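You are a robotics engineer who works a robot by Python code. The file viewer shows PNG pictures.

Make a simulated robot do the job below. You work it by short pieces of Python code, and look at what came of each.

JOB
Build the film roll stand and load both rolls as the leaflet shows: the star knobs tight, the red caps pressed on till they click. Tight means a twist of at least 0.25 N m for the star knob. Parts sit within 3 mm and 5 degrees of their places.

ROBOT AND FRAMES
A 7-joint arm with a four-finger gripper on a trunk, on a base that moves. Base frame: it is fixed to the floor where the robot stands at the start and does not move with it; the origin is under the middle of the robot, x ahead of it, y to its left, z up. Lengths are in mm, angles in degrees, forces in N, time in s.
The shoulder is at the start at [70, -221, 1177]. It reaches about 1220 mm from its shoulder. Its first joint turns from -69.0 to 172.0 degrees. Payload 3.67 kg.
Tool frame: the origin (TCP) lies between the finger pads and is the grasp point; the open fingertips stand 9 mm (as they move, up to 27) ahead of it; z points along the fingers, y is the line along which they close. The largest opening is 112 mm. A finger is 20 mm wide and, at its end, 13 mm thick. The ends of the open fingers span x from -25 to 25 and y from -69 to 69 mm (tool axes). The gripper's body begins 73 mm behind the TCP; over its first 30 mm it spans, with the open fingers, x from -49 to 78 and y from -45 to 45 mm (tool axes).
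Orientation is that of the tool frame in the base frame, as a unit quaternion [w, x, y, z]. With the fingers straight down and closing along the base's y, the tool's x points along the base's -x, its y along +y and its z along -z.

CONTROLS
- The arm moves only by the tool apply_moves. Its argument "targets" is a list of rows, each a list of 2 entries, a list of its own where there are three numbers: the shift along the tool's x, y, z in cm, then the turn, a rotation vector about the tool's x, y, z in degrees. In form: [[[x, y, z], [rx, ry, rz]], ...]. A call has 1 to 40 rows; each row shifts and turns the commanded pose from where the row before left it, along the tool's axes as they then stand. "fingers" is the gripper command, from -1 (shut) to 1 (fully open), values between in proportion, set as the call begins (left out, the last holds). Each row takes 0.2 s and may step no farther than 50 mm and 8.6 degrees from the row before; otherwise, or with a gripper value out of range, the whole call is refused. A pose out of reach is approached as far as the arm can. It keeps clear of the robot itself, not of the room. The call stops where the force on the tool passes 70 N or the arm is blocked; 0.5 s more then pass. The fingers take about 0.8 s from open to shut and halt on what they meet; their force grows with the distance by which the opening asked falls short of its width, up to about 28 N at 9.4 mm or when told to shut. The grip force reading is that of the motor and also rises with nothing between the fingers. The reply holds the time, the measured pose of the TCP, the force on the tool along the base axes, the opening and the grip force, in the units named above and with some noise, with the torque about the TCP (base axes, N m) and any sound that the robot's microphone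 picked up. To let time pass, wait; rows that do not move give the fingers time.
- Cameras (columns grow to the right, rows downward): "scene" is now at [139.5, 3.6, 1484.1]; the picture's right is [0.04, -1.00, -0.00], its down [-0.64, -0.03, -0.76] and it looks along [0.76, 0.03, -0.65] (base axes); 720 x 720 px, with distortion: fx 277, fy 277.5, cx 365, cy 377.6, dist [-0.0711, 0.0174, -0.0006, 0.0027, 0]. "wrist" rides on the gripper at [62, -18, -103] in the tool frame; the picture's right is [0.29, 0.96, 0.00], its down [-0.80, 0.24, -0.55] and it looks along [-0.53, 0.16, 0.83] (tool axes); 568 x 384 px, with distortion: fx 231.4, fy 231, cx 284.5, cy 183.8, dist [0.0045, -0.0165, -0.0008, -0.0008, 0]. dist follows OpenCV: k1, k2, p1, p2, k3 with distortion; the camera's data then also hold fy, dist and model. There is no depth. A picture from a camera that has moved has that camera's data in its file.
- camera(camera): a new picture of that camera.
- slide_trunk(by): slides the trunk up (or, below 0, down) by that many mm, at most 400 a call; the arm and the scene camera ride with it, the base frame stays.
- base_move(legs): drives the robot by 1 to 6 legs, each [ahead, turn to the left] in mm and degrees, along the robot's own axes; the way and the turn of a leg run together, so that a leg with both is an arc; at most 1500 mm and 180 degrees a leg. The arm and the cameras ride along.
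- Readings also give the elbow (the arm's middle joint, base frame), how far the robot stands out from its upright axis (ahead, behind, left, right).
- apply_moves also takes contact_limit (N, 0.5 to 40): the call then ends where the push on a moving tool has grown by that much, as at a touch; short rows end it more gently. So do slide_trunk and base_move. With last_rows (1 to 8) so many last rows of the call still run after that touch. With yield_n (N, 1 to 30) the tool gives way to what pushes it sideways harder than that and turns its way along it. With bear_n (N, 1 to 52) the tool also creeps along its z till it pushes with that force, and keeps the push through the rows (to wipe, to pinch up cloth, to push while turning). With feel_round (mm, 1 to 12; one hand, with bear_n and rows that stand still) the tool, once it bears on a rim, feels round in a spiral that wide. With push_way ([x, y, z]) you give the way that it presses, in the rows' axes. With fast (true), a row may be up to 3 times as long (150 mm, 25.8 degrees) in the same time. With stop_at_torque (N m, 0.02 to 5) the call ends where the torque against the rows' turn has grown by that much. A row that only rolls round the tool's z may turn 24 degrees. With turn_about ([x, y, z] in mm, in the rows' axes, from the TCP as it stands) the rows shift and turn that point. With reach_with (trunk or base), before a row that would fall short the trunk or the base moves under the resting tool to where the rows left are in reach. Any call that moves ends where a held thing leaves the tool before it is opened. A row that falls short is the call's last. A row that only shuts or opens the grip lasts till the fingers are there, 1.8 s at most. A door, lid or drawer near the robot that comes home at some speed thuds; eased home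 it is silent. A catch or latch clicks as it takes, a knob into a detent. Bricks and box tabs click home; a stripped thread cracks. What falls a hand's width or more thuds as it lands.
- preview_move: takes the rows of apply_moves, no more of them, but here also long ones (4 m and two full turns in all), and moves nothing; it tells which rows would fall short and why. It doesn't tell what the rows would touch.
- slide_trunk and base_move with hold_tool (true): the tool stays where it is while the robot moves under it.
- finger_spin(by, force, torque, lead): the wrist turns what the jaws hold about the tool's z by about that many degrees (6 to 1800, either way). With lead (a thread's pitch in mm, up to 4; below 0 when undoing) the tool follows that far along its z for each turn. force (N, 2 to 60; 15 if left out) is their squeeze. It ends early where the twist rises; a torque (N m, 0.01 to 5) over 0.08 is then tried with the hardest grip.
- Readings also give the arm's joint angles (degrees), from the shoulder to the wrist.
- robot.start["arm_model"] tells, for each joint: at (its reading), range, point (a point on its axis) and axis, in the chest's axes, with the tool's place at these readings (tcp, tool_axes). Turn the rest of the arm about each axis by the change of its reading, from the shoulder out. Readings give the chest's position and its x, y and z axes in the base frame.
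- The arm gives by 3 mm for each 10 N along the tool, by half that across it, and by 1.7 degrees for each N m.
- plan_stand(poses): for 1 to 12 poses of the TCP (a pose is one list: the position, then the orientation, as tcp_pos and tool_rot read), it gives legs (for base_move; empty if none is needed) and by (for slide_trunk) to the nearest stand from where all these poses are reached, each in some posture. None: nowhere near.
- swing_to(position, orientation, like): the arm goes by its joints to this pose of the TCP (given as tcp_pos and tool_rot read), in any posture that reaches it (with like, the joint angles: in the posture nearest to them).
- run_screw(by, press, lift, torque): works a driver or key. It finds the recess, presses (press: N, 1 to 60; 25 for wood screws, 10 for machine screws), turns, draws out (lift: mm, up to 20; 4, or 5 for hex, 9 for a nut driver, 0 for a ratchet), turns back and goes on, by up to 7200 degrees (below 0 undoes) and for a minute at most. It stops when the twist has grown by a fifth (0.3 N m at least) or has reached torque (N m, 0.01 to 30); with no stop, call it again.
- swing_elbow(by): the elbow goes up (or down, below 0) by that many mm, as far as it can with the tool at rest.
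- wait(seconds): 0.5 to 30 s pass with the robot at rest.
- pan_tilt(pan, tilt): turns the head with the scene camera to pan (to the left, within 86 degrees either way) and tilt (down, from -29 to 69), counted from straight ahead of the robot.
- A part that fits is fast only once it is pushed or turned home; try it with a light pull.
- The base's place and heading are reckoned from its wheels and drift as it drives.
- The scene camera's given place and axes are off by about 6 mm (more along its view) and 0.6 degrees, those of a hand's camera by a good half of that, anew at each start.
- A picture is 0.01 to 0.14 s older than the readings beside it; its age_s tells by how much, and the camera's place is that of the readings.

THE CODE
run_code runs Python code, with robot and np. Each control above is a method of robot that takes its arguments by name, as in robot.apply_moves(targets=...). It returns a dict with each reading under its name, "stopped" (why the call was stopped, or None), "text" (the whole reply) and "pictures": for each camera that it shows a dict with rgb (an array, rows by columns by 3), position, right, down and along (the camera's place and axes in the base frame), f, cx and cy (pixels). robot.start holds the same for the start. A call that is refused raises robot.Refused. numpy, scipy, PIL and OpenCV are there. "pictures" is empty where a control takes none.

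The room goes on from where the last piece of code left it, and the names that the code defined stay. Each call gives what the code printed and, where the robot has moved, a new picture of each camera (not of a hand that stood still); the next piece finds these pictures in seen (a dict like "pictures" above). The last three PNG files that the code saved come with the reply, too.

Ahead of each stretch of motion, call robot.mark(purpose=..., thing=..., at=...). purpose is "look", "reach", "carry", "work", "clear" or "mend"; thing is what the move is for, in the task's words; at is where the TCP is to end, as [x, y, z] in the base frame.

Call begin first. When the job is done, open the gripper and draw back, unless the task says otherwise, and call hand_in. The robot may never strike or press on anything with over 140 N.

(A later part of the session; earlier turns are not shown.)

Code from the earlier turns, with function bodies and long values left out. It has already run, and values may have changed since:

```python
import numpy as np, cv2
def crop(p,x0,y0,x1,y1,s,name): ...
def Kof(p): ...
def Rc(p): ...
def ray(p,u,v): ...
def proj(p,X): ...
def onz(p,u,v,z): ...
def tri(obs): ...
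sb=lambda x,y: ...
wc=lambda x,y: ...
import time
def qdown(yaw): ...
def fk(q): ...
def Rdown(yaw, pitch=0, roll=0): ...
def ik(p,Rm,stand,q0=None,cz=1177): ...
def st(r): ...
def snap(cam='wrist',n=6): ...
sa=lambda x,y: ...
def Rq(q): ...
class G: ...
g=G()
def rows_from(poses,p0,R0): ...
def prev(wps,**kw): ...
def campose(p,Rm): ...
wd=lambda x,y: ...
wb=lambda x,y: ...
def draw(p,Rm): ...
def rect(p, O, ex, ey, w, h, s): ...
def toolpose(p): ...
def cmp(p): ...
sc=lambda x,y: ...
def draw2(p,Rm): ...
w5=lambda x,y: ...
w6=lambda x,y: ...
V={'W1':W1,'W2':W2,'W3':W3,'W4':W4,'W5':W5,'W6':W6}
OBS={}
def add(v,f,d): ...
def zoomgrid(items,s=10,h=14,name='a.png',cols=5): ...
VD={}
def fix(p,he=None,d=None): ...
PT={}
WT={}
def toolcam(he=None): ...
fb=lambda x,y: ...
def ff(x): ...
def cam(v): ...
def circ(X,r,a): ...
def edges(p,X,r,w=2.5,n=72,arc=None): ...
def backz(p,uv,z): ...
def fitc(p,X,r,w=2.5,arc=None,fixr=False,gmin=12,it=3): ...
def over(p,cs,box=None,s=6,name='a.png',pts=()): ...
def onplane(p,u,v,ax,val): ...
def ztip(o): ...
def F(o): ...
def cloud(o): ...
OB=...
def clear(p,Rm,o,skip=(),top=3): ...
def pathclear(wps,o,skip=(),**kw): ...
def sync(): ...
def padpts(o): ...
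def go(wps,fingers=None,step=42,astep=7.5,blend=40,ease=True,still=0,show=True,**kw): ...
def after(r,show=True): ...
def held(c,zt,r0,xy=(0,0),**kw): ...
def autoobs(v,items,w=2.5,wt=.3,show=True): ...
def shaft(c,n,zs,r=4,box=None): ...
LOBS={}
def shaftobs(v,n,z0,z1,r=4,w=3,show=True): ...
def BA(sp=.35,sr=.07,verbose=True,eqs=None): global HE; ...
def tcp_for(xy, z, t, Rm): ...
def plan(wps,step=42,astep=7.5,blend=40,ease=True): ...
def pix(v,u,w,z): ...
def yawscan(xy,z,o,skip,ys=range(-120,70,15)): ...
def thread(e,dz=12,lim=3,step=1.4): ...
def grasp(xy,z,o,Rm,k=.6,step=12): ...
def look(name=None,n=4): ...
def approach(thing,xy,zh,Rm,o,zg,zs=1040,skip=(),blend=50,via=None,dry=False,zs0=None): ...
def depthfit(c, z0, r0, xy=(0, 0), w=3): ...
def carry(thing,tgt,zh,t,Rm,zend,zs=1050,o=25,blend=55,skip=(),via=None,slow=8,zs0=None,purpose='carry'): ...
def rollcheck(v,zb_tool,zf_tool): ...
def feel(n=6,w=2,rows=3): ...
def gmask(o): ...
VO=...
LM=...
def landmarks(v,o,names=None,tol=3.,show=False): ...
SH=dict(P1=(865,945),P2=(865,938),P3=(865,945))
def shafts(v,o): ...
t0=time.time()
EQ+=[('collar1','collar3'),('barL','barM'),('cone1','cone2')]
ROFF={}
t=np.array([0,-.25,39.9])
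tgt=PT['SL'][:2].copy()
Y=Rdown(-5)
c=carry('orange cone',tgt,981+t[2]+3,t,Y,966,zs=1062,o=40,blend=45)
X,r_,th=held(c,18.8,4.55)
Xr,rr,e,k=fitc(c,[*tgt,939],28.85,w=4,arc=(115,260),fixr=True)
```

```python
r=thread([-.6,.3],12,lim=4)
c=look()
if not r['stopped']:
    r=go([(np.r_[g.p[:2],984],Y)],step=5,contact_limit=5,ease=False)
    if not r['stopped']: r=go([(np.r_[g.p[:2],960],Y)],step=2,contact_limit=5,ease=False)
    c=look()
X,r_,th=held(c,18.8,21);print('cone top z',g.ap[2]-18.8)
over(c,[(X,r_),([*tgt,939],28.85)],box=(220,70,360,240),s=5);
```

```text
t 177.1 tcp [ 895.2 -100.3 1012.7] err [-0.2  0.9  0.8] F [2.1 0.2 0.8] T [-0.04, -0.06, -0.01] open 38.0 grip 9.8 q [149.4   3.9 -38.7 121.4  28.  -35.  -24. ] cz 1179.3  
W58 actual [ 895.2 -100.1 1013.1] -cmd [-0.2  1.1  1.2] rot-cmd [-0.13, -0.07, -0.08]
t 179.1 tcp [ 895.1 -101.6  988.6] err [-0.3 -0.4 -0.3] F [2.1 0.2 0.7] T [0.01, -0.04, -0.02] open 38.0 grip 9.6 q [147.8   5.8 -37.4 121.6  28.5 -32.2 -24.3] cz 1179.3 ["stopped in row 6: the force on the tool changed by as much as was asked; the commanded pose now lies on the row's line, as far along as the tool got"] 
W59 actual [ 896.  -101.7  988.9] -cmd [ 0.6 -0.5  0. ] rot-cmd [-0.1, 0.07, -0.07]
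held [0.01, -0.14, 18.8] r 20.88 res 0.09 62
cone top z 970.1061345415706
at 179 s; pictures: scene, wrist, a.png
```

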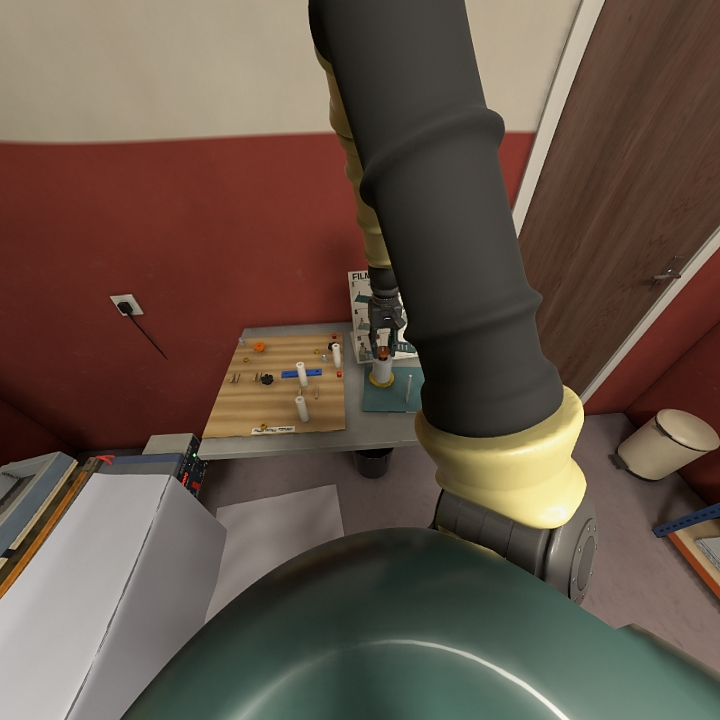

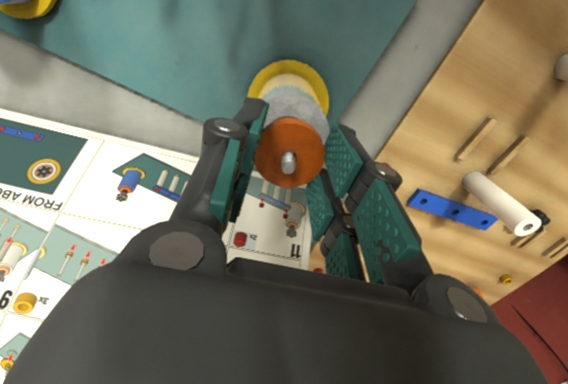

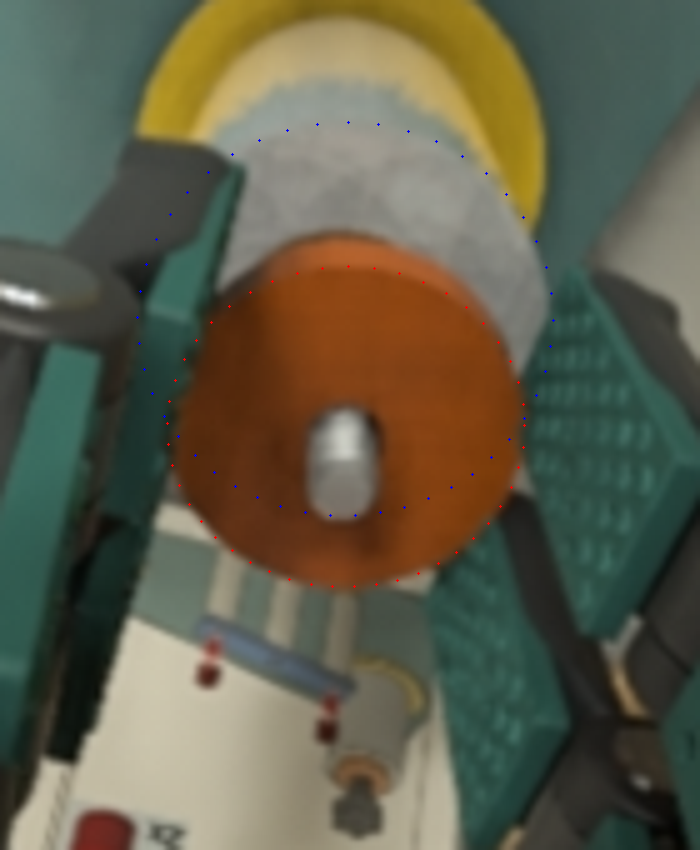

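```python
r=go([(g.p+[.8,-.3,-1.5],Y),(np.r_[g.p[:2]+[.8,-.3],960],Y)],step=2.2,contact_limit=6,ease=False,blend=.3)
c=look();X,r_,th=held(c,18.8,21);print('cone top z',g.ap[2]-18.8)
over(c,[(X,r_),([*tgt,939],28.85)],box=(220,70,360,240),s=5);
```

```text
t 182.1 tcp [ 896.3 -101.3  965.7] err [ 0.1  0.2 -0.1] F [-0.1  0.4  1.7] T [0.05, -0.05, 0.01] open 38.0 grip 9.5 q [146.4   7.5 -36.4 121.6  28.8 -29.9 -24.6] cz 1179.2 ["stopped in row 13: the force on the tool changed by as much as was asked; the commanded pose now lies on the row's line, as far along as the tool got"] 
W60 actual [ 896.7 -102.4  965.8] -cmd [ 0.4 -0.9 -0. ] rot-cmd [-0.05, 0.03, -0.03]
held [-0.08, -0.15, 18.8] r 20.96 res 0.12 56
cone top z 946.9525804986968
at 182 s; pictures: scene, wrist, a.png
```

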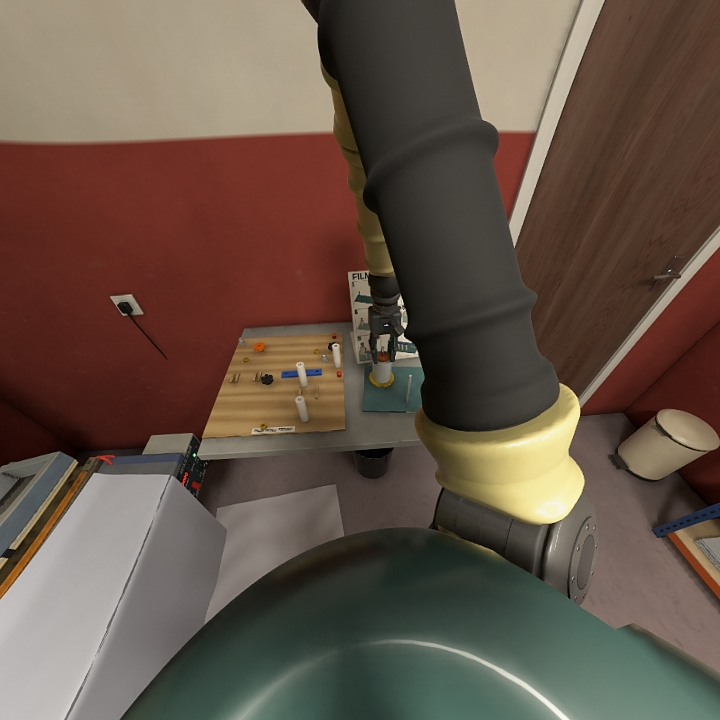

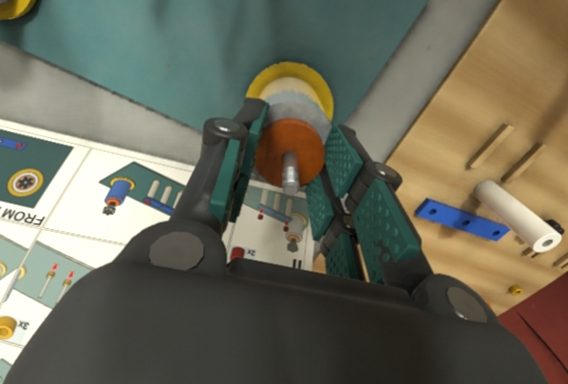

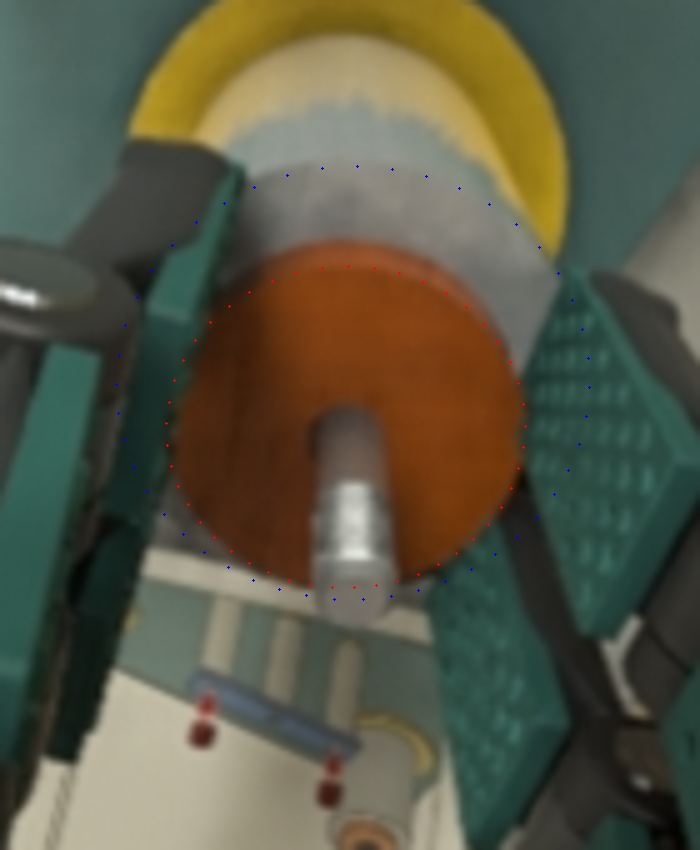

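```python
robot.mark(purpose='clear',thing='orange cone',at=[*tgt,1040])
r=go([],still=1,fingers=F(56));g.last=42
c=look();X,th=depthfit(c,18.8,21);print('cone top',X)
OB['coneL']=[*PT['SL'][:2],21,947]
Y=Rdown(-10);W=PT['cone2'][:2]
c=approach('orange cone',W,906,Y,56,886.5,skip=['cone2'],zs=1035)
X,r_,e,k=fitc(c,[*W,868.3],4.55,w=5);print(X,r_,e,k,'in tool',g.aR.T@(X-g.ap))
over(c,[(X,r_),(X,21)],box=(200,70,380,220),s=4);
```

```text
t 182.6 tcp [ 896.2 -100.4  966.5] err [-0.   1.1  0.7] F [-0.8  0.3  0.2] T [-0.05, 0.0, 0.02] open 56.4 grip 0.1 q [146.4   7.4 -36.3 121.7  28.8 -29.9 -24.5] cz 1179.2 ['mean force: [0.26, 0.28, 0.08]'] 
W61 actual [ 897.1 -100.7  966.4] -cmd [0.9 0.8 0.6] rot-cmd [-0.02, 0.02, -0.07]
held [-0.77, -1.2, 18.8] r 20.93 res 0.07 57
  by size [-0.96, -1.14, 19.2]
cone top [ 897.9 -101.9  947.2]
path [(16.5, 'coneL'), (16.7, 'coneL'), (22.9, 'whiteS'), (23.0, 'whiteS'), (24.0, 'SL')] at grasp [(24.0, 'collar3'), (39.2, 'spring1'), (123.6, 'bar11')]
t 186.9 tcp [1155.1  283.2  906.7] err [0.7 0.8 0.7] F [-0.6 -0.1  0.4] T [-0.01, 0.03, 0.04] open 56.4 grip 0.0 q [114.   -8.  -28.5  65.3  34.9 -57.4  14.6] cz 1179.9  
W62 actual [1156.6  281.8  906.4] -cmd [ 2.2 -0.5  0.4] rot-cmd [-0.22, -0.2, -0.01]
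[1155.   282.2  868.3] 4.5270588056266625 0.06685076738971274 72 in tool [ 1.8  0.2 38.1]
at 187 s; pictures: scene, wrist, a.png
```

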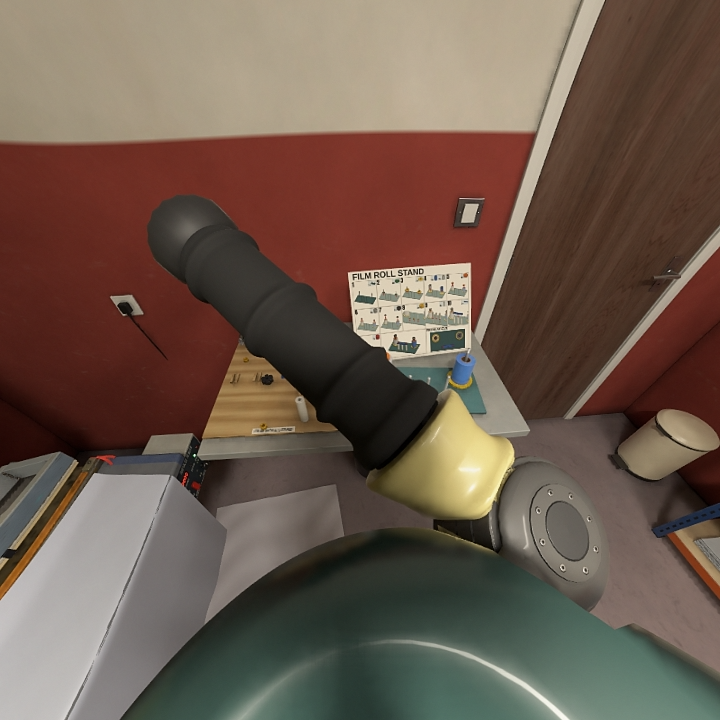

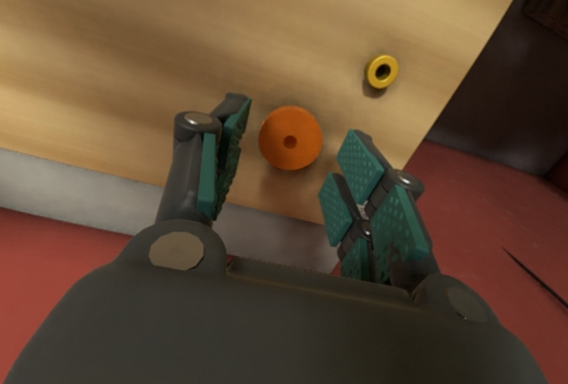

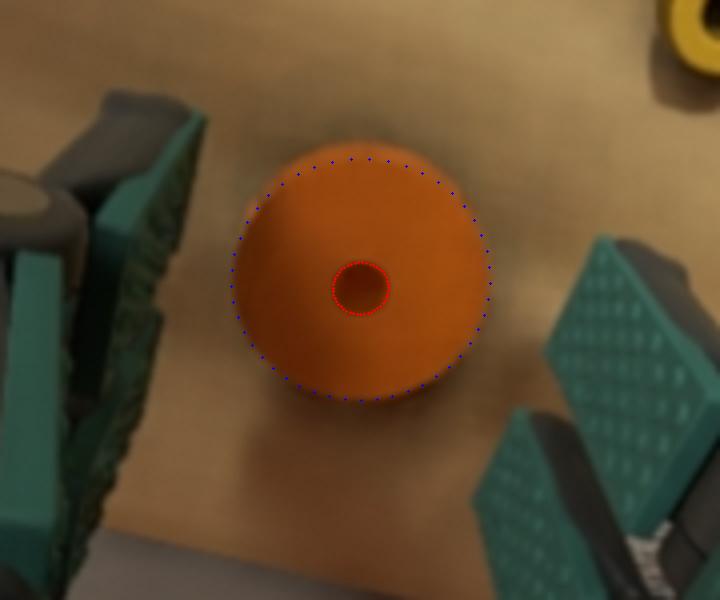

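```python
c=grasp(X[:2],887,33,Y,k=.9)
X,th=depthfit(c,g.ap[2]-868.3,20.95,w=4)
X,r_,th2=held(c,th[2],4.55,th[:2]);ztop=th[2]
OB.pop('cone2')
t=np.array([th2[0],th2[1],ztop+21.1]);tgt=PT['SR'][:2].copy();Y=Rdown(-12)
c=carry('orange cone',tgt,981+t[2]+3,t,Y,966,zs=1062,o=40,blend=60,via=[([975,-20,1062],Y)])
X,r_,th=held(c,ztop,4.55);t[:2]=th[:2]
print('miss by readings',tgt-(g.ap+g.aR@t)[:2])
Xr,rr,e,k=fitc(c,[*tgt,939],28.85,w=4,arc=(115,260),fixr=True);print('roll',Xr,e,k,'miss by roll',Xr[:2]+ROFF['SR']-(g.ap+g.aR@t)[:2])
for n,a,b in [('P3',865,940),('P2',865,935),('P1',865,930)]:shaftobs(g.v,n,a,b)
```

```text
t 188.8 tcp [1153.   283.3  887.5] err [0.  0.7 0.9] F [-0.4 -0.6  0. ] T [-0.01, -0.01, 0.0] open 39.3 grip 13.6 q [112.9  -7.9 -28.   65.4  35.  -56.1  14.6] cz 1179.9 ['mean force: [-0.05, -0.16, -0.08]'] 
W63 actual [1153.1  282.5  887.1] -cmd [ 0.1 -0.1  0.5] rot-cmd [-0.18, -0.12, -0.0]
held [-0.9, 0.39, 18.81] r 20.93 res 0.09 62
  by size [-0.96, 0.41, 18.93]
held [-0.93, 0.37, 18.93] r 4.53 res 0.04 70
path [(28.3, 'SR'), (35.0, 'collar3'), (47.9, 'spring1'), (53.9, 'SL')]
t 195.1 tcp [ 826.  -342.7 1026.3] err [-0.2 -0.8  2.3] F [-1.4  0.5 -0.7] T [0.03, -0.02, 0.0] open 38.6 grip 13.7 q [159.   18.6 -60.6 120.6  17.  -34.4 -33.5] cz 1179.4  
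W64 actual [ 826.2 -343.1 1025.8] -cmd [ 0.  -1.2  1.7] rot-cmd [0.01, 0.04, 0.03]
held [-1.05, 0.24, 18.93] r 4.56 res 0.04 72
miss by readings [-0.1  1.3]
roll [ 825.6 -342.   939. ] 0.3327027229301933 39 miss by roll [-1.2  0.9]
W64 P3 off -0.04 sd 0.09 width 8.37 d [0. 0.]
W64 P2 off -0.1 sd 0.04 width 8.06 d [ 0.1 -0. ]
W64 P1 off -0.16 sd 0.04 width 7.92 d [ 0.2 -0. ]
at 195 s; pictures: scene, wrist
```

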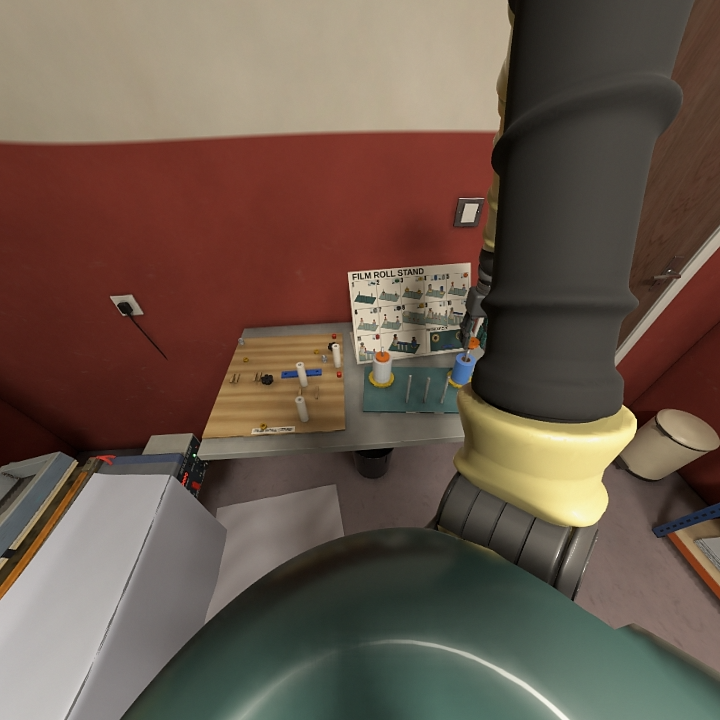

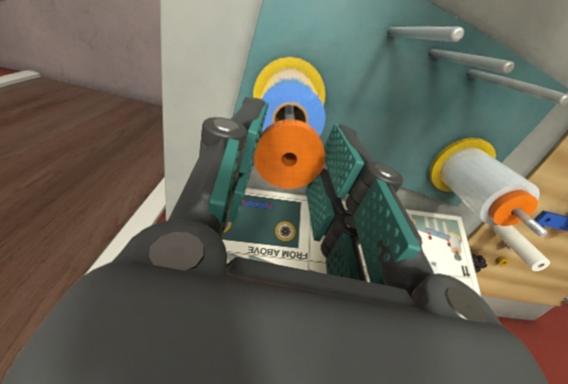

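```python
def ease_side(k=.25,mx=.8):
    f=np.array(g.r['ft_force'][:2]);n=np.linalg.norm(f)
    return f/n*min(mx,k*n) if n>1.3 else np.zeros(2)
r=thread([-.2,.9],14,lim=4.5)
c=look()
if not r['stopped']:
    d=ease_side();print(d)
    r=go([(np.r_[g.p[:2]+d,g.p[2]-3],Y),(np.r_[g.p[:2]+d,960],Y)],step=3,contact_limit=7,ease=False,blend=1)
    c=look()
X,r_,th=held(c,ztop,21);print('cone top z',g.ap[2]-ztop)
```

```text
t 197.6 tcp [ 826.7 -341.7 1011.4] err [ 0.7 -0.7  1.4] F [ 0.7 -0.9 -0.3] T [0.01, -0.02, 0.01] open 38.6 grip 13.6 q [158.4  19.7 -59.9 120.8  17.2 -32.8 -33.6] cz 1179.4  
W65 actual [ 825.7 -342.7 1010. ] -cmd [-0.3 -1.7 -0.1] rot-cmd [-0.05, 0.02, -0.02]
[0. 0.]
t 200.9 tcp [ 826.2 -339.9  977.9] err [0.2 1.1 0.8] F [-1.3  0.3  2. ] T [0.02, 0.02, -0.01] open 38.6 grip 13.1 q [157.   22.8 -58.4 121.1  17.4 -29.1 -33.7] cz 1178.7 ["stopped in row 14: the force on the tool changed by as much as was asked; the commanded pose now lies on the row's line, as far along as the tool got"] 
W66 actual [ 827.  -341.3  977.1] -cmd [ 1.  -0.3 -0. ] rot-cmd [-0.04, 0.04, 0.13]
held [-1.06, 0.31, 18.93] r 20.94 res 0.07 50
cone top z 958.121706997014
at 201 s; pictures: scene, wrist
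```

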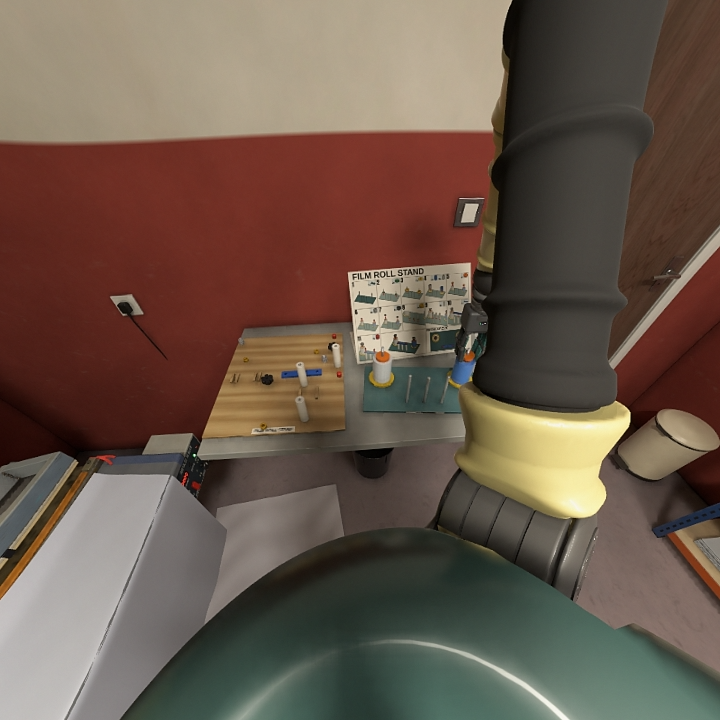

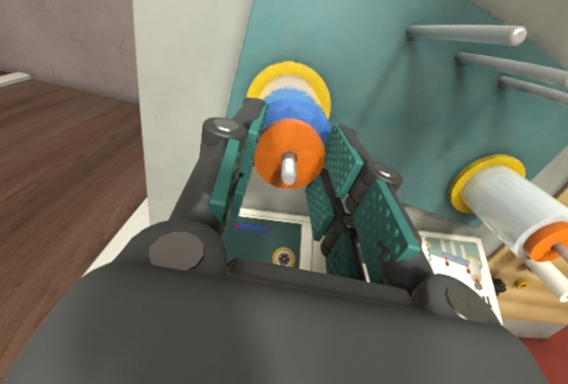

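```python
d=np.array([-.8,.1])
r=go([(np.r_[g.p[:2]+d,g.p[2]-.3],Y),(np.r_[g.p[:2]+d,961],Y)],step=1.6,contact_limit=9,ease=False,blend=.2)
c=look();X,r_,th=held(c,ztop,21);print('cone top z',g.ap[2]-ztop)
```

```text
t 202.4 tcp [ 825.9 -340.   977.7] err [0.7 0.9 0. ] F [ 1.7 -0.6  1.9] T [-0.01, -0.03, -0.03] open 38.6 grip 12.6 q [157.2  22.8 -58.4 121.4  17.4 -28.5 -33.7] cz 1178.8 ["stopped in row 5: the force on the tool changed by as much as was asked; the commanded pose now lies on the row's line, as far along as the tool got"] 
W67 actual [ 828.4 -341.8  977.7] -cmd [ 3.2 -1.   0. ] rot-cmd [-0.09, -0.53, 0.03]
held [-1.37, 0.36, 18.95] r 20.88 res 0.07 48
cone top z 958.7611263714344
at 202 s; pictures: scene, wrist
```

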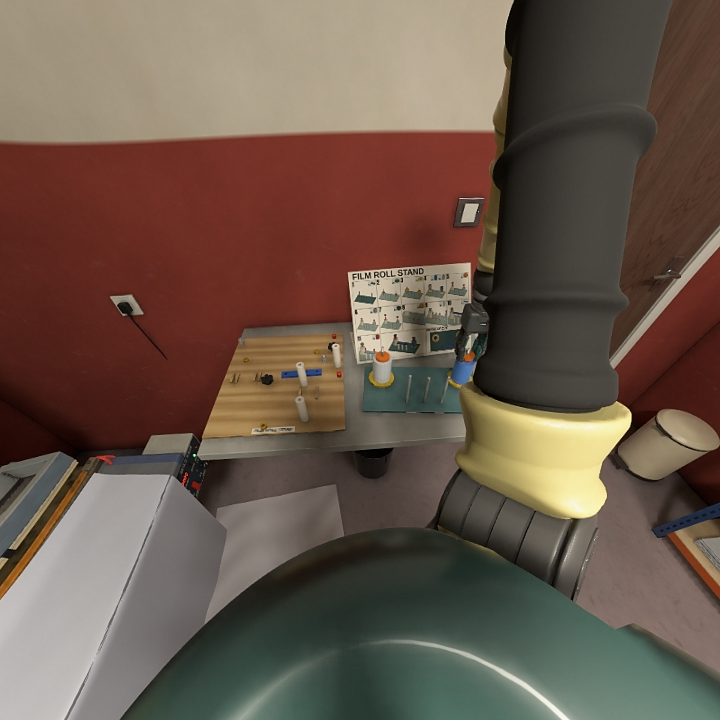

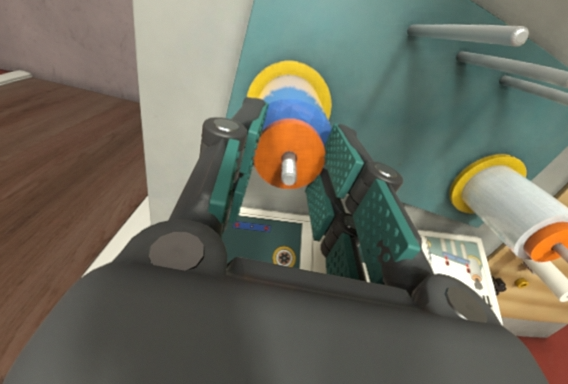

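```python
Xc_,rc,th=held(c,ztop,20.95,(-1.3,.3))
zt_=g.ap[2]
Xp,rp,e,k=fitc(c,[*Xc_[:2],Xc_[2]+21.3],3.9,w=4);print('post',Xp,rp,e,k)
Xf,rf,e,k=fitc(c,[*tgt,Xc_[2]-21-82],40.3,w=4,arc=(95,275),fixr=True);print('flange',Xf,e,k)
Xb,rb,e,k=fitc(c,[*tgt,Xc_[2]-21-80],28.9,w=3,arc=(115,250),fixr=True);print('roll foot',Xb,e,k,'cone',Xc_)
over(c,[(Xc_,rc),(Xp,rp),(Xf,rf),(Xb,rb),(Xb+[0,0,80],28.85)],box=(240,55,340,195),s=8);
for v,n in[('W54','SR'),('W39','SL'),('W45','SR')]:
    cc=cam(v);Xr,rr,e,k=fitc(cc,[*PT[n][:2],939],28.85,w=4);C=cc['position'];Xr=C+(Xr-C)*28.85/rr
    Xf,rf,e,k=fitc(cc,[*Xr[:2],Xr[2]-82],40.3,w=4,arc=(95,275),fixr=True)
    Xp,rp,e,k=fitc(cc,[*Xr[:2],Xr[2]+42],3.5,w=3,arc=(-70,70),fixr=True,gmin=6)
    print(v,'roll',Xr,'flange-roll',(Xf-Xr)[:2],'post far edge-roll',(Xp-Xr)[:2],k)
```

```text
held [-1.36, 0.35, 18.93] r 20.88 res 0.07 48
post [ 829.4 -342.1  980.1] 3.891192347346566 0.1207394832015165 63
flange [ 829.5 -341.7  855.8] 0.1023548130107983 66
roll foot [ 829.  -341.8  857.8] 0.12941421677287224 72 cone [ 830.  -341.8  958.8]
W54 roll [ 825.8 -340.9  939.8] flange-roll [1.2 0. ] post far edge-roll [ 1.2 -1. ] 47
W39 roll [ 896.7 -102.   938.6] flange-roll [0.7 0.4] post far edge-roll [0.  0.5] 67
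W45 roll [ 827.6 -343.6  938.7] flange-roll [-0.1  0.4] post far edge-roll [-1.5  1.1] 68
at 202 s; pictures: a.png
```

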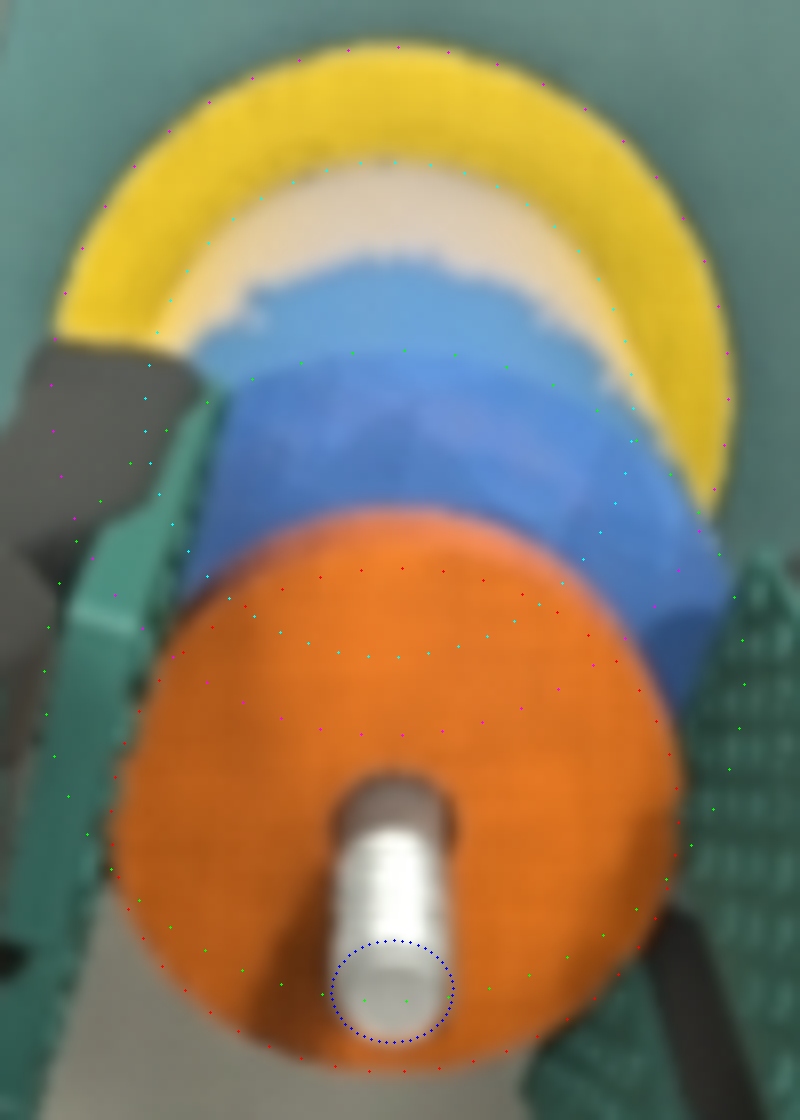

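```python
d=np.array([-.6,0])
r=go([(np.r_[g.p[:2]+d,g.p[2]+2.5],Y)],still=1,show=True)
r=go([(np.r_[g.p[:2],961],Y)],step=1.6,contact_limit=8,ease=False)
c=look();X,r_,th=held(c,ztop,21,(-1.3,.3));print('cone top z',g.ap[2]-ztop)
```

```text
t 202.8 tcp [ 825.6 -341.9  978. ] err [ 1.  -1.  -2.2] F [ 5.3 -0.2 -1.8] T [0.01, -0.09, -0.01] open 38.6 grip 12.2 q [157.4  22.7 -58.5 121.5  17.4 -28.6 -33.7] cz 1178.4  
t 204.0 tcp [ 828.  -340.3  978.2] err [3.4 0.6 0.9] F [ 2.6  0.2 -0.3] T [-0.05, -0.08, 0.0] open 38.6 grip 12.9 q [157.5  22.8 -58.4 121.5  17.4 -28.3 -33.8] cz 1178.4 ["stopped in row 4: the force on the tool changed by as much as was asked; the commanded pose now lies on the row's line, as far along as the tool got"] 
W68 actual [ 826.4 -341.3  977.3] -cmd [ 1.8 -0.5 -0. ] rot-cmd [-0.19, -0.54, 0.18]
held [-0.65, 0.1, 18.93] r 21.39 res 0.18 58
cone top z 958.3698944552461
at 204 s; pictures: scene, wrist
```

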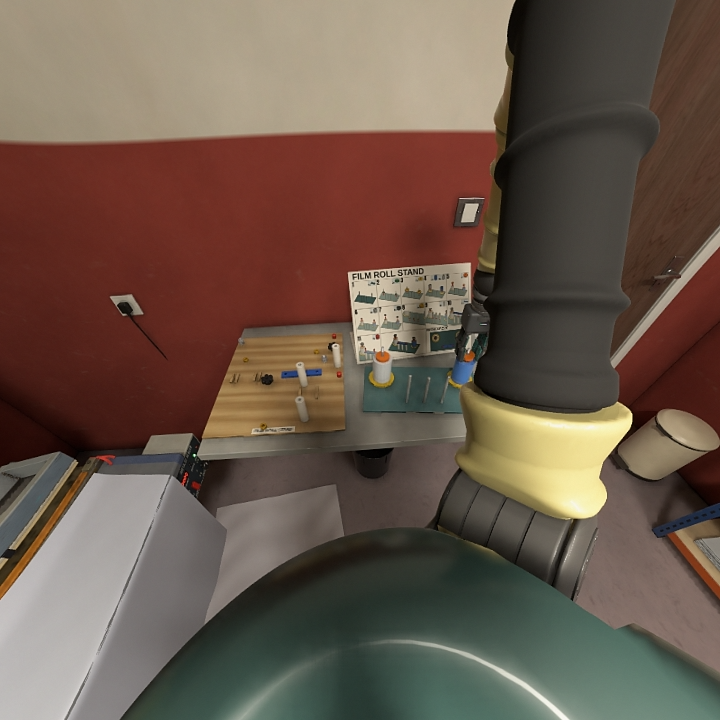

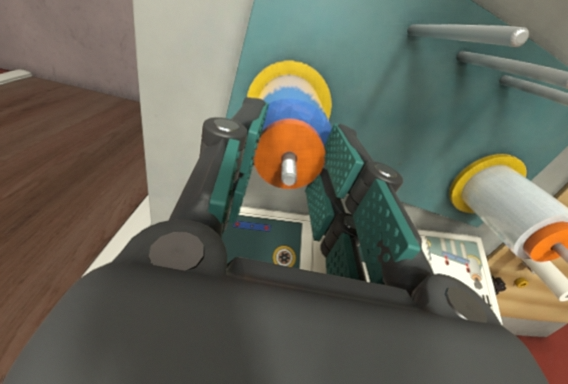

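```python
robot.mark(purpose='work',thing='orange cone',at=[*tgt,966])
p0=g.p.copy()
Yt=Rdown(-22)
r=go([(p0+[.9,0,-2],Y),(p0+[.9,0,-4.5],Yt)],step=1.2,astep=3.5,ease=False,blend=.1,still=2)
c=look();X,r_,th=held(c,ztop,21,(-1.3,.3));print('cone top z',g.ap[2]-ztop)
```

```text
t 205.6 tcp [ 826.6 -340.6  973.3] err [1.1 0.3 0.5] F [ 0.8 -1.5 -0.1] T [-0.02, -0.04, 0.02] open 38.4 grip 12.3 q [155.2  22.3 -58.7 121.1  21.6 -29.4 -27.3] cz 1178.8 ['mean force: [1.7, 0.13, -0.61]'] 
W69 actual [ 826.9 -342.7  971.5] -cmd [ 1.4 -1.8 -1.3] rot-cmd [0.15, 0.13, 0.08]
held [-0.7, 0.08, 18.93] r 21.39 res 0.15 54
cone top z 952.6059953127079
at 206 s; pictures: scene, wrist
```

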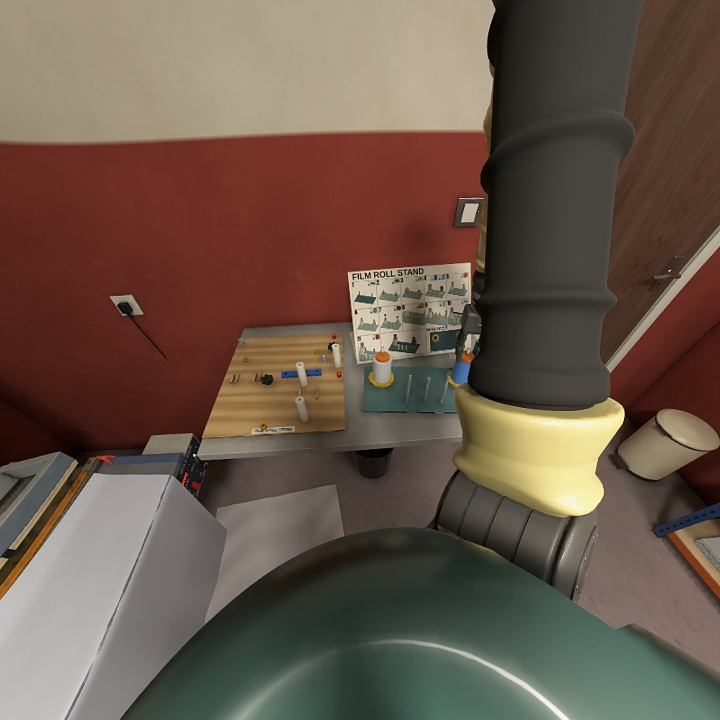

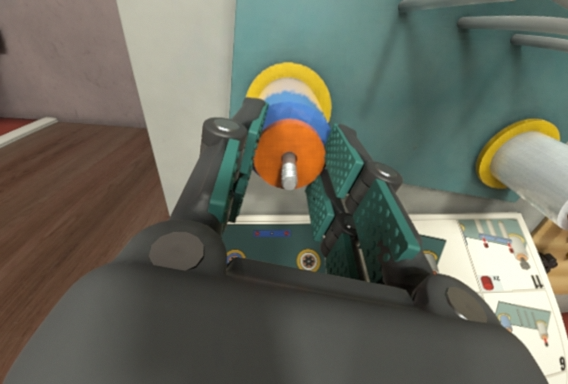

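```python
robot.mark(purpose='carry',thing='orange cone',at=[*tgt,966])
r=go([(np.r_[g.p[:2]+[.4,0],961],Yt)],step=1.6,contact_limit=6,ease=False)
c=look();print('cone top z',g.ap[2]-ztop)
if g.ap[2]-ztop<949:
    robot.mark(purpose='clear',thing='orange cone',at=[*tgt,1040])
    r=go([],still=1,fingers=F(53));g.last=42
    c=look();X,th=depthfit(c,18.8,20.95);print('cone top',X);OB['coneR']=[*PT['SR'][:2],21,947]
crop(V['W17'],80,95,160,165,12,'a.png');crop(V['W29'],465,190,530,245,14,'b.png')
print(tri([(cam('W17'),109.5,137),(cam('W16'),126,130),(cam('W40'),21,59)]))
```

```text
t 207.4 tcp [ 826.2 -341.9  967.5] err [ 0.5 -1.   0.9] F [3.2 0.1 0. ] T [0.01, -0.07, -0.01] open 38.4 grip 12.5 q [155.1  22.9 -58.5 121.1  21.6 -28.8 -27.4] cz 1178.8 ["stopped in row 6: the force on the tool changed by as much as was asked; the commanded pose now lies on the row's line, as far along as the tool got"] 
W70 actual [ 826.  -343.4  966.6] -cmd [ 0.3 -2.5  0. ] rot-cmd [0.11, 0.17, -0.05]
cone top z 947.66589538714
t 208.1 tcp [ 825.8 -341.7  967.3] err [ 0.1 -0.8  0.7] F [-1.2  0.9 -0.8] T [0.05, 0.02, -0.02] open 52.7 grip 0.0 q [155.1  22.9 -58.5 121.1  21.6 -28.8 -27.4] cz 1178.8 ['mean force: [1.0, 0.1, -0.08]'] 
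W71 actual [ 825.6 -343.3  966.4] -cmd [-0.1 -2.4 -0.2] rot-cmd [0.14, 0.21, -0.05]
held [-0.92, 0.12, 18.8] r 20.92 res 0.08 64
  by size [-1.01, 0.15, 18.99]
cone top [ 826.6 -343.5  947.4]
(array([1031.5,   63.5,  868.3]), [0.2, 0.4, 0.4])
at 208 s; pictures: scene, wrist, a.png, b.png
```

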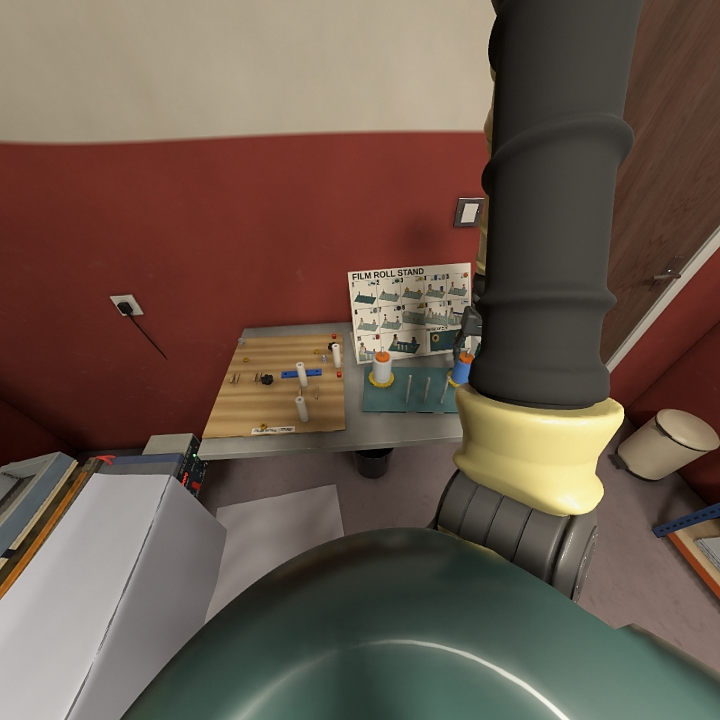

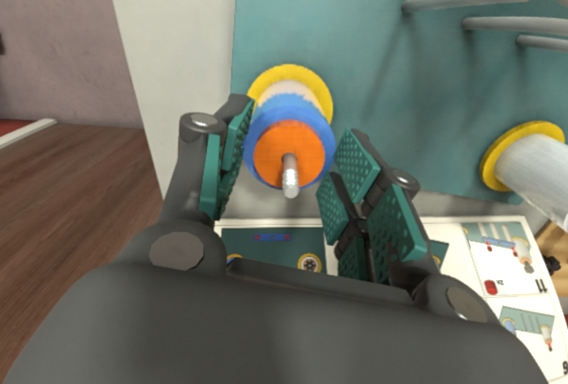

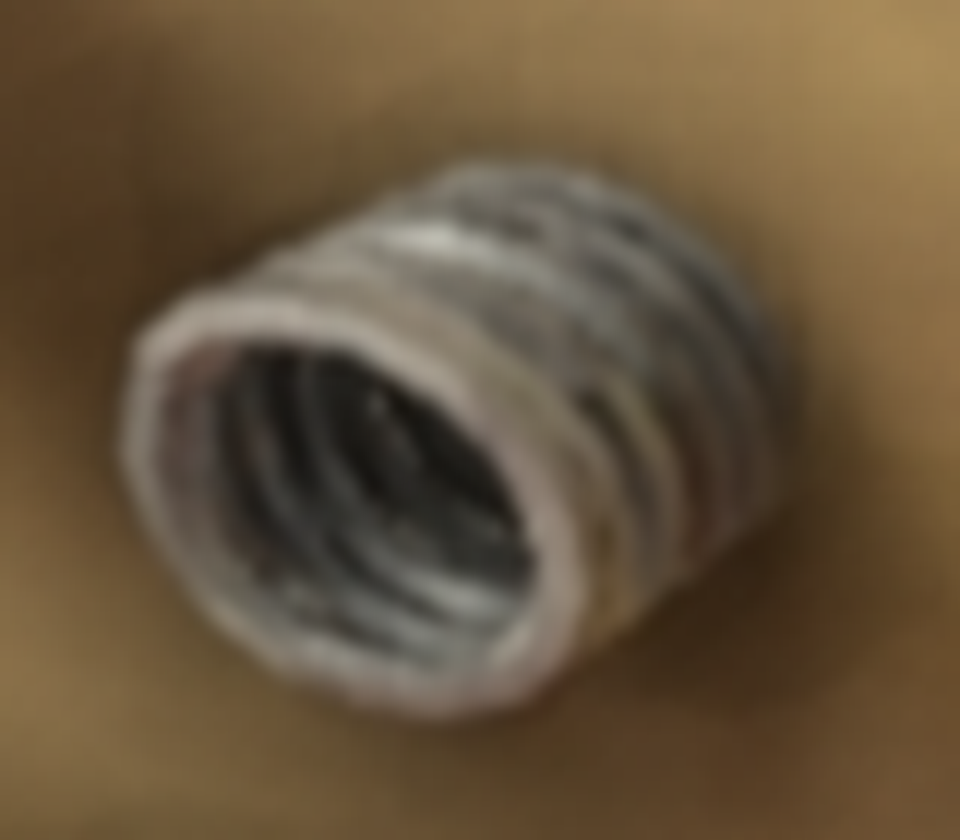

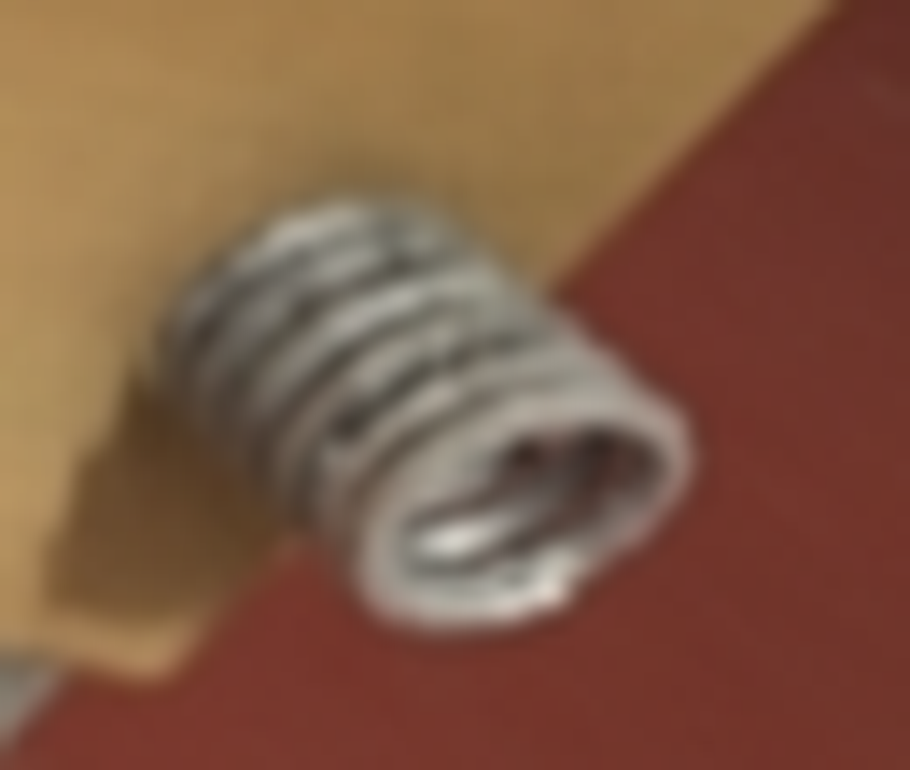

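```python
X,r_,e,k=fitc(cam('W17'),[1031.5,63.5,868.3],9.5);print(X,r_,e,k)
Xs=onz(cam('W29'),465+525/14-.5,190+510/14-.5,868.3);print(Xs)
OB['spring2']=[1031.5,63.5,9.5,868.5];OB['spring1']=[*Xs[:2],9.5,868.5]
for i,a in enumerate(np.linspace(-.06,1.06,12)):OB['bar%d'%i]=[*(PT['barR']*(1-a)+PT['barL']*a)[:2],13,856]
yawscan([1031.5,63.5],881,51,['spring2'],range(-90,50,10))
yawscan([1087.2,22.3],884,50,['knob2','spring2'],range(-90,50,10))
yawscan([977,255.6],884,50,['knob1'],range(-90,50,10))
```

```text
[1032.    63.2  868.3] 9.102735696355442 0.12942850445704046 68
[1213.6  350.3  868.3]
[(-90, (2.2, 'roller3')), (-80, (-3.3, 'roller3')), (-70, (-10.1, 'roller3')), (-60, (-9.0, 'roller3')), (-50, (-6.3, 'roller3')), (-40, (-6.4, 'roller3')), (-30, (-7.9, 'roller3')), (-20, (-10.8, 'roller3')), (-10, (-11.1, 'roller3')), (0, (-4.3, 'roller3')), (10, (0.7, 'roller3')), (20, (4.0, 'bar1')), (30, (0.3, 'bar0')), (40, (1.8, 'bar0'))]
[(-90, (21.2, 'leaflet')), (-80, (16.9, 'leaflet')), (-70, (12.6, 'leaflet')), (-60, (7.2, 'leaflet')), (-50, (5.2, 'leaflet')), (-40, (8.7, 'collar2')), (-30, (6.8, 'collar2')), (-20, (9.8, 'collar2')), (-10, (12.8, 'collar2')), (0, (14.1, 'collar2')), (10, (13.6, 'collar2')), (20, (11.2, 'leaflet')), (30, (2.0, 'leaflet')), (40, (0.4, 'leaflet'))]
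[(-90, (15.2, 'bar11')), (-80, (20.8, 'bar11')), (-70, (26.8, 'bar11')), (-60, (20.9, 'bar11')), (-50, (15.4, 'bar11')), (-40, (10.7, 'bar11')), (-30, (5.4, 'bar11')), (-20, (1.8, 'bar11')), (-10, (1.8, 'bar11')), (0, (2.8, 'bar11')), (10, (5.1, 'bar11')), (20, (5.9, 'bar11')), (30, (5.1, 'bar11')), (40, (2.8, 'bar11'))]
at 208 s; pictures: none, as the robot has not moved
```

```python
Y=Rdown(-10);W=np.array([1213.6,350.3])
approach('spring',W,903,Y,51,881,skip=['spring1'],zs=1035,dry=True,via=[([960,-40,1040],Y)])
```

```text
path [(16.3, 'coneR'), (16.7, 'coneR'), (21.2, 'SR'), (22.0, 'SR'), (23.7, 'blueS')] at grasp [(69.8, 'collar3'), (174.6, 'knob1'), (194.4, 'bar11')]
every row is in reach
at 208 s; pictures: scene, wrist
```

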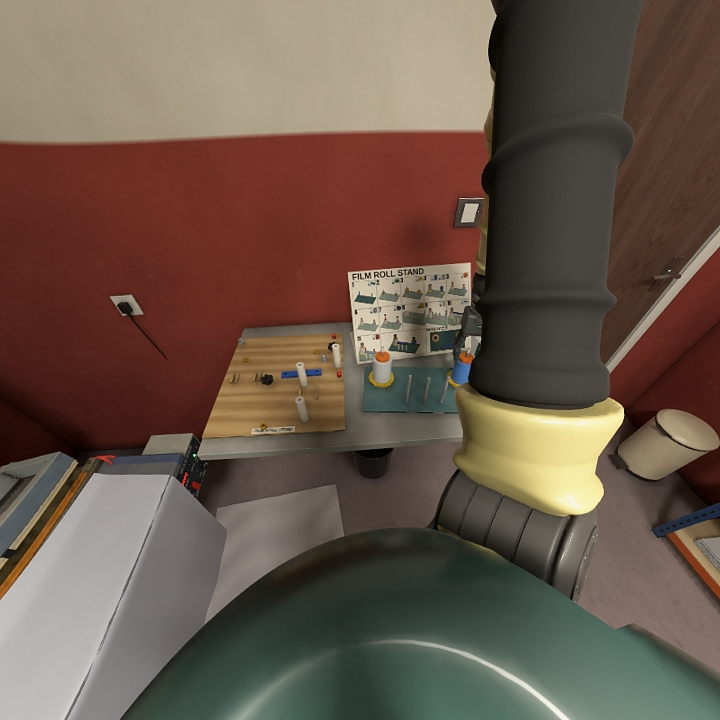

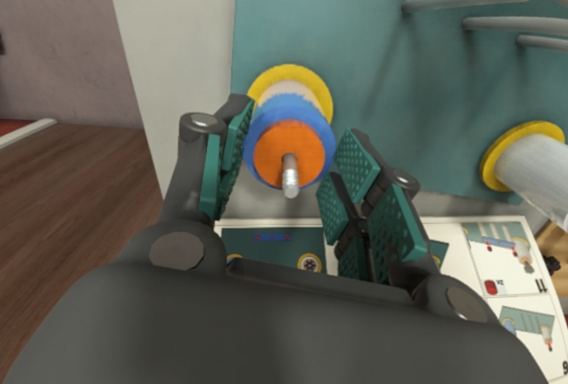

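```python
g.p=g.p+[0,-.8,0]
c=approach('spring',W,906,Y,52,881,skip=['spring1'],zs=1035,via=[([960,-40,1040],Y)],blend=45)
X,r_,e,k=fitc(c,[*W,868.3],7.2,w=6);print(X,r_,e,k,'in tool',g.aR.T@(X-g.ap))
over(c,[(X,r_),(X,9.2),(X-[0,0,21],9.2)],box=(250,105,330,175),s=11);
```

```text
path [(16.5, 'coneR'), (16.6, 'coneR'), (21.0, 'SR'), (21.3, 'SR'), (23.8, 'blueS')] at grasp [(69.8, 'collar3'), (174.6, 'knob1'), (194.4, 'bar11')]
t 214.0 tcp [1215.   351.7  906.8] err [1.4 1.4 0.8] F [-0.9 -0.3  0.3] T [0.01, 0.02, 0.02] open 52.2 grip 0.0 q [104.1  -4.6 -28.9  40.7  31.2 -68.8  24.9] cz 1178.3  
W72 actual [1213.6  350.6  906.3] -cmd [-0.   0.3  0.3] rot-cmd [-0.22, 0.04, -0.13]
[1214.6  353.5  868.3] 7.145383916313661 0.07102356375764263 45 in tool [-0.5  3.2 38. ]
at 214 s; pictures: scene, wrist, a.png
```

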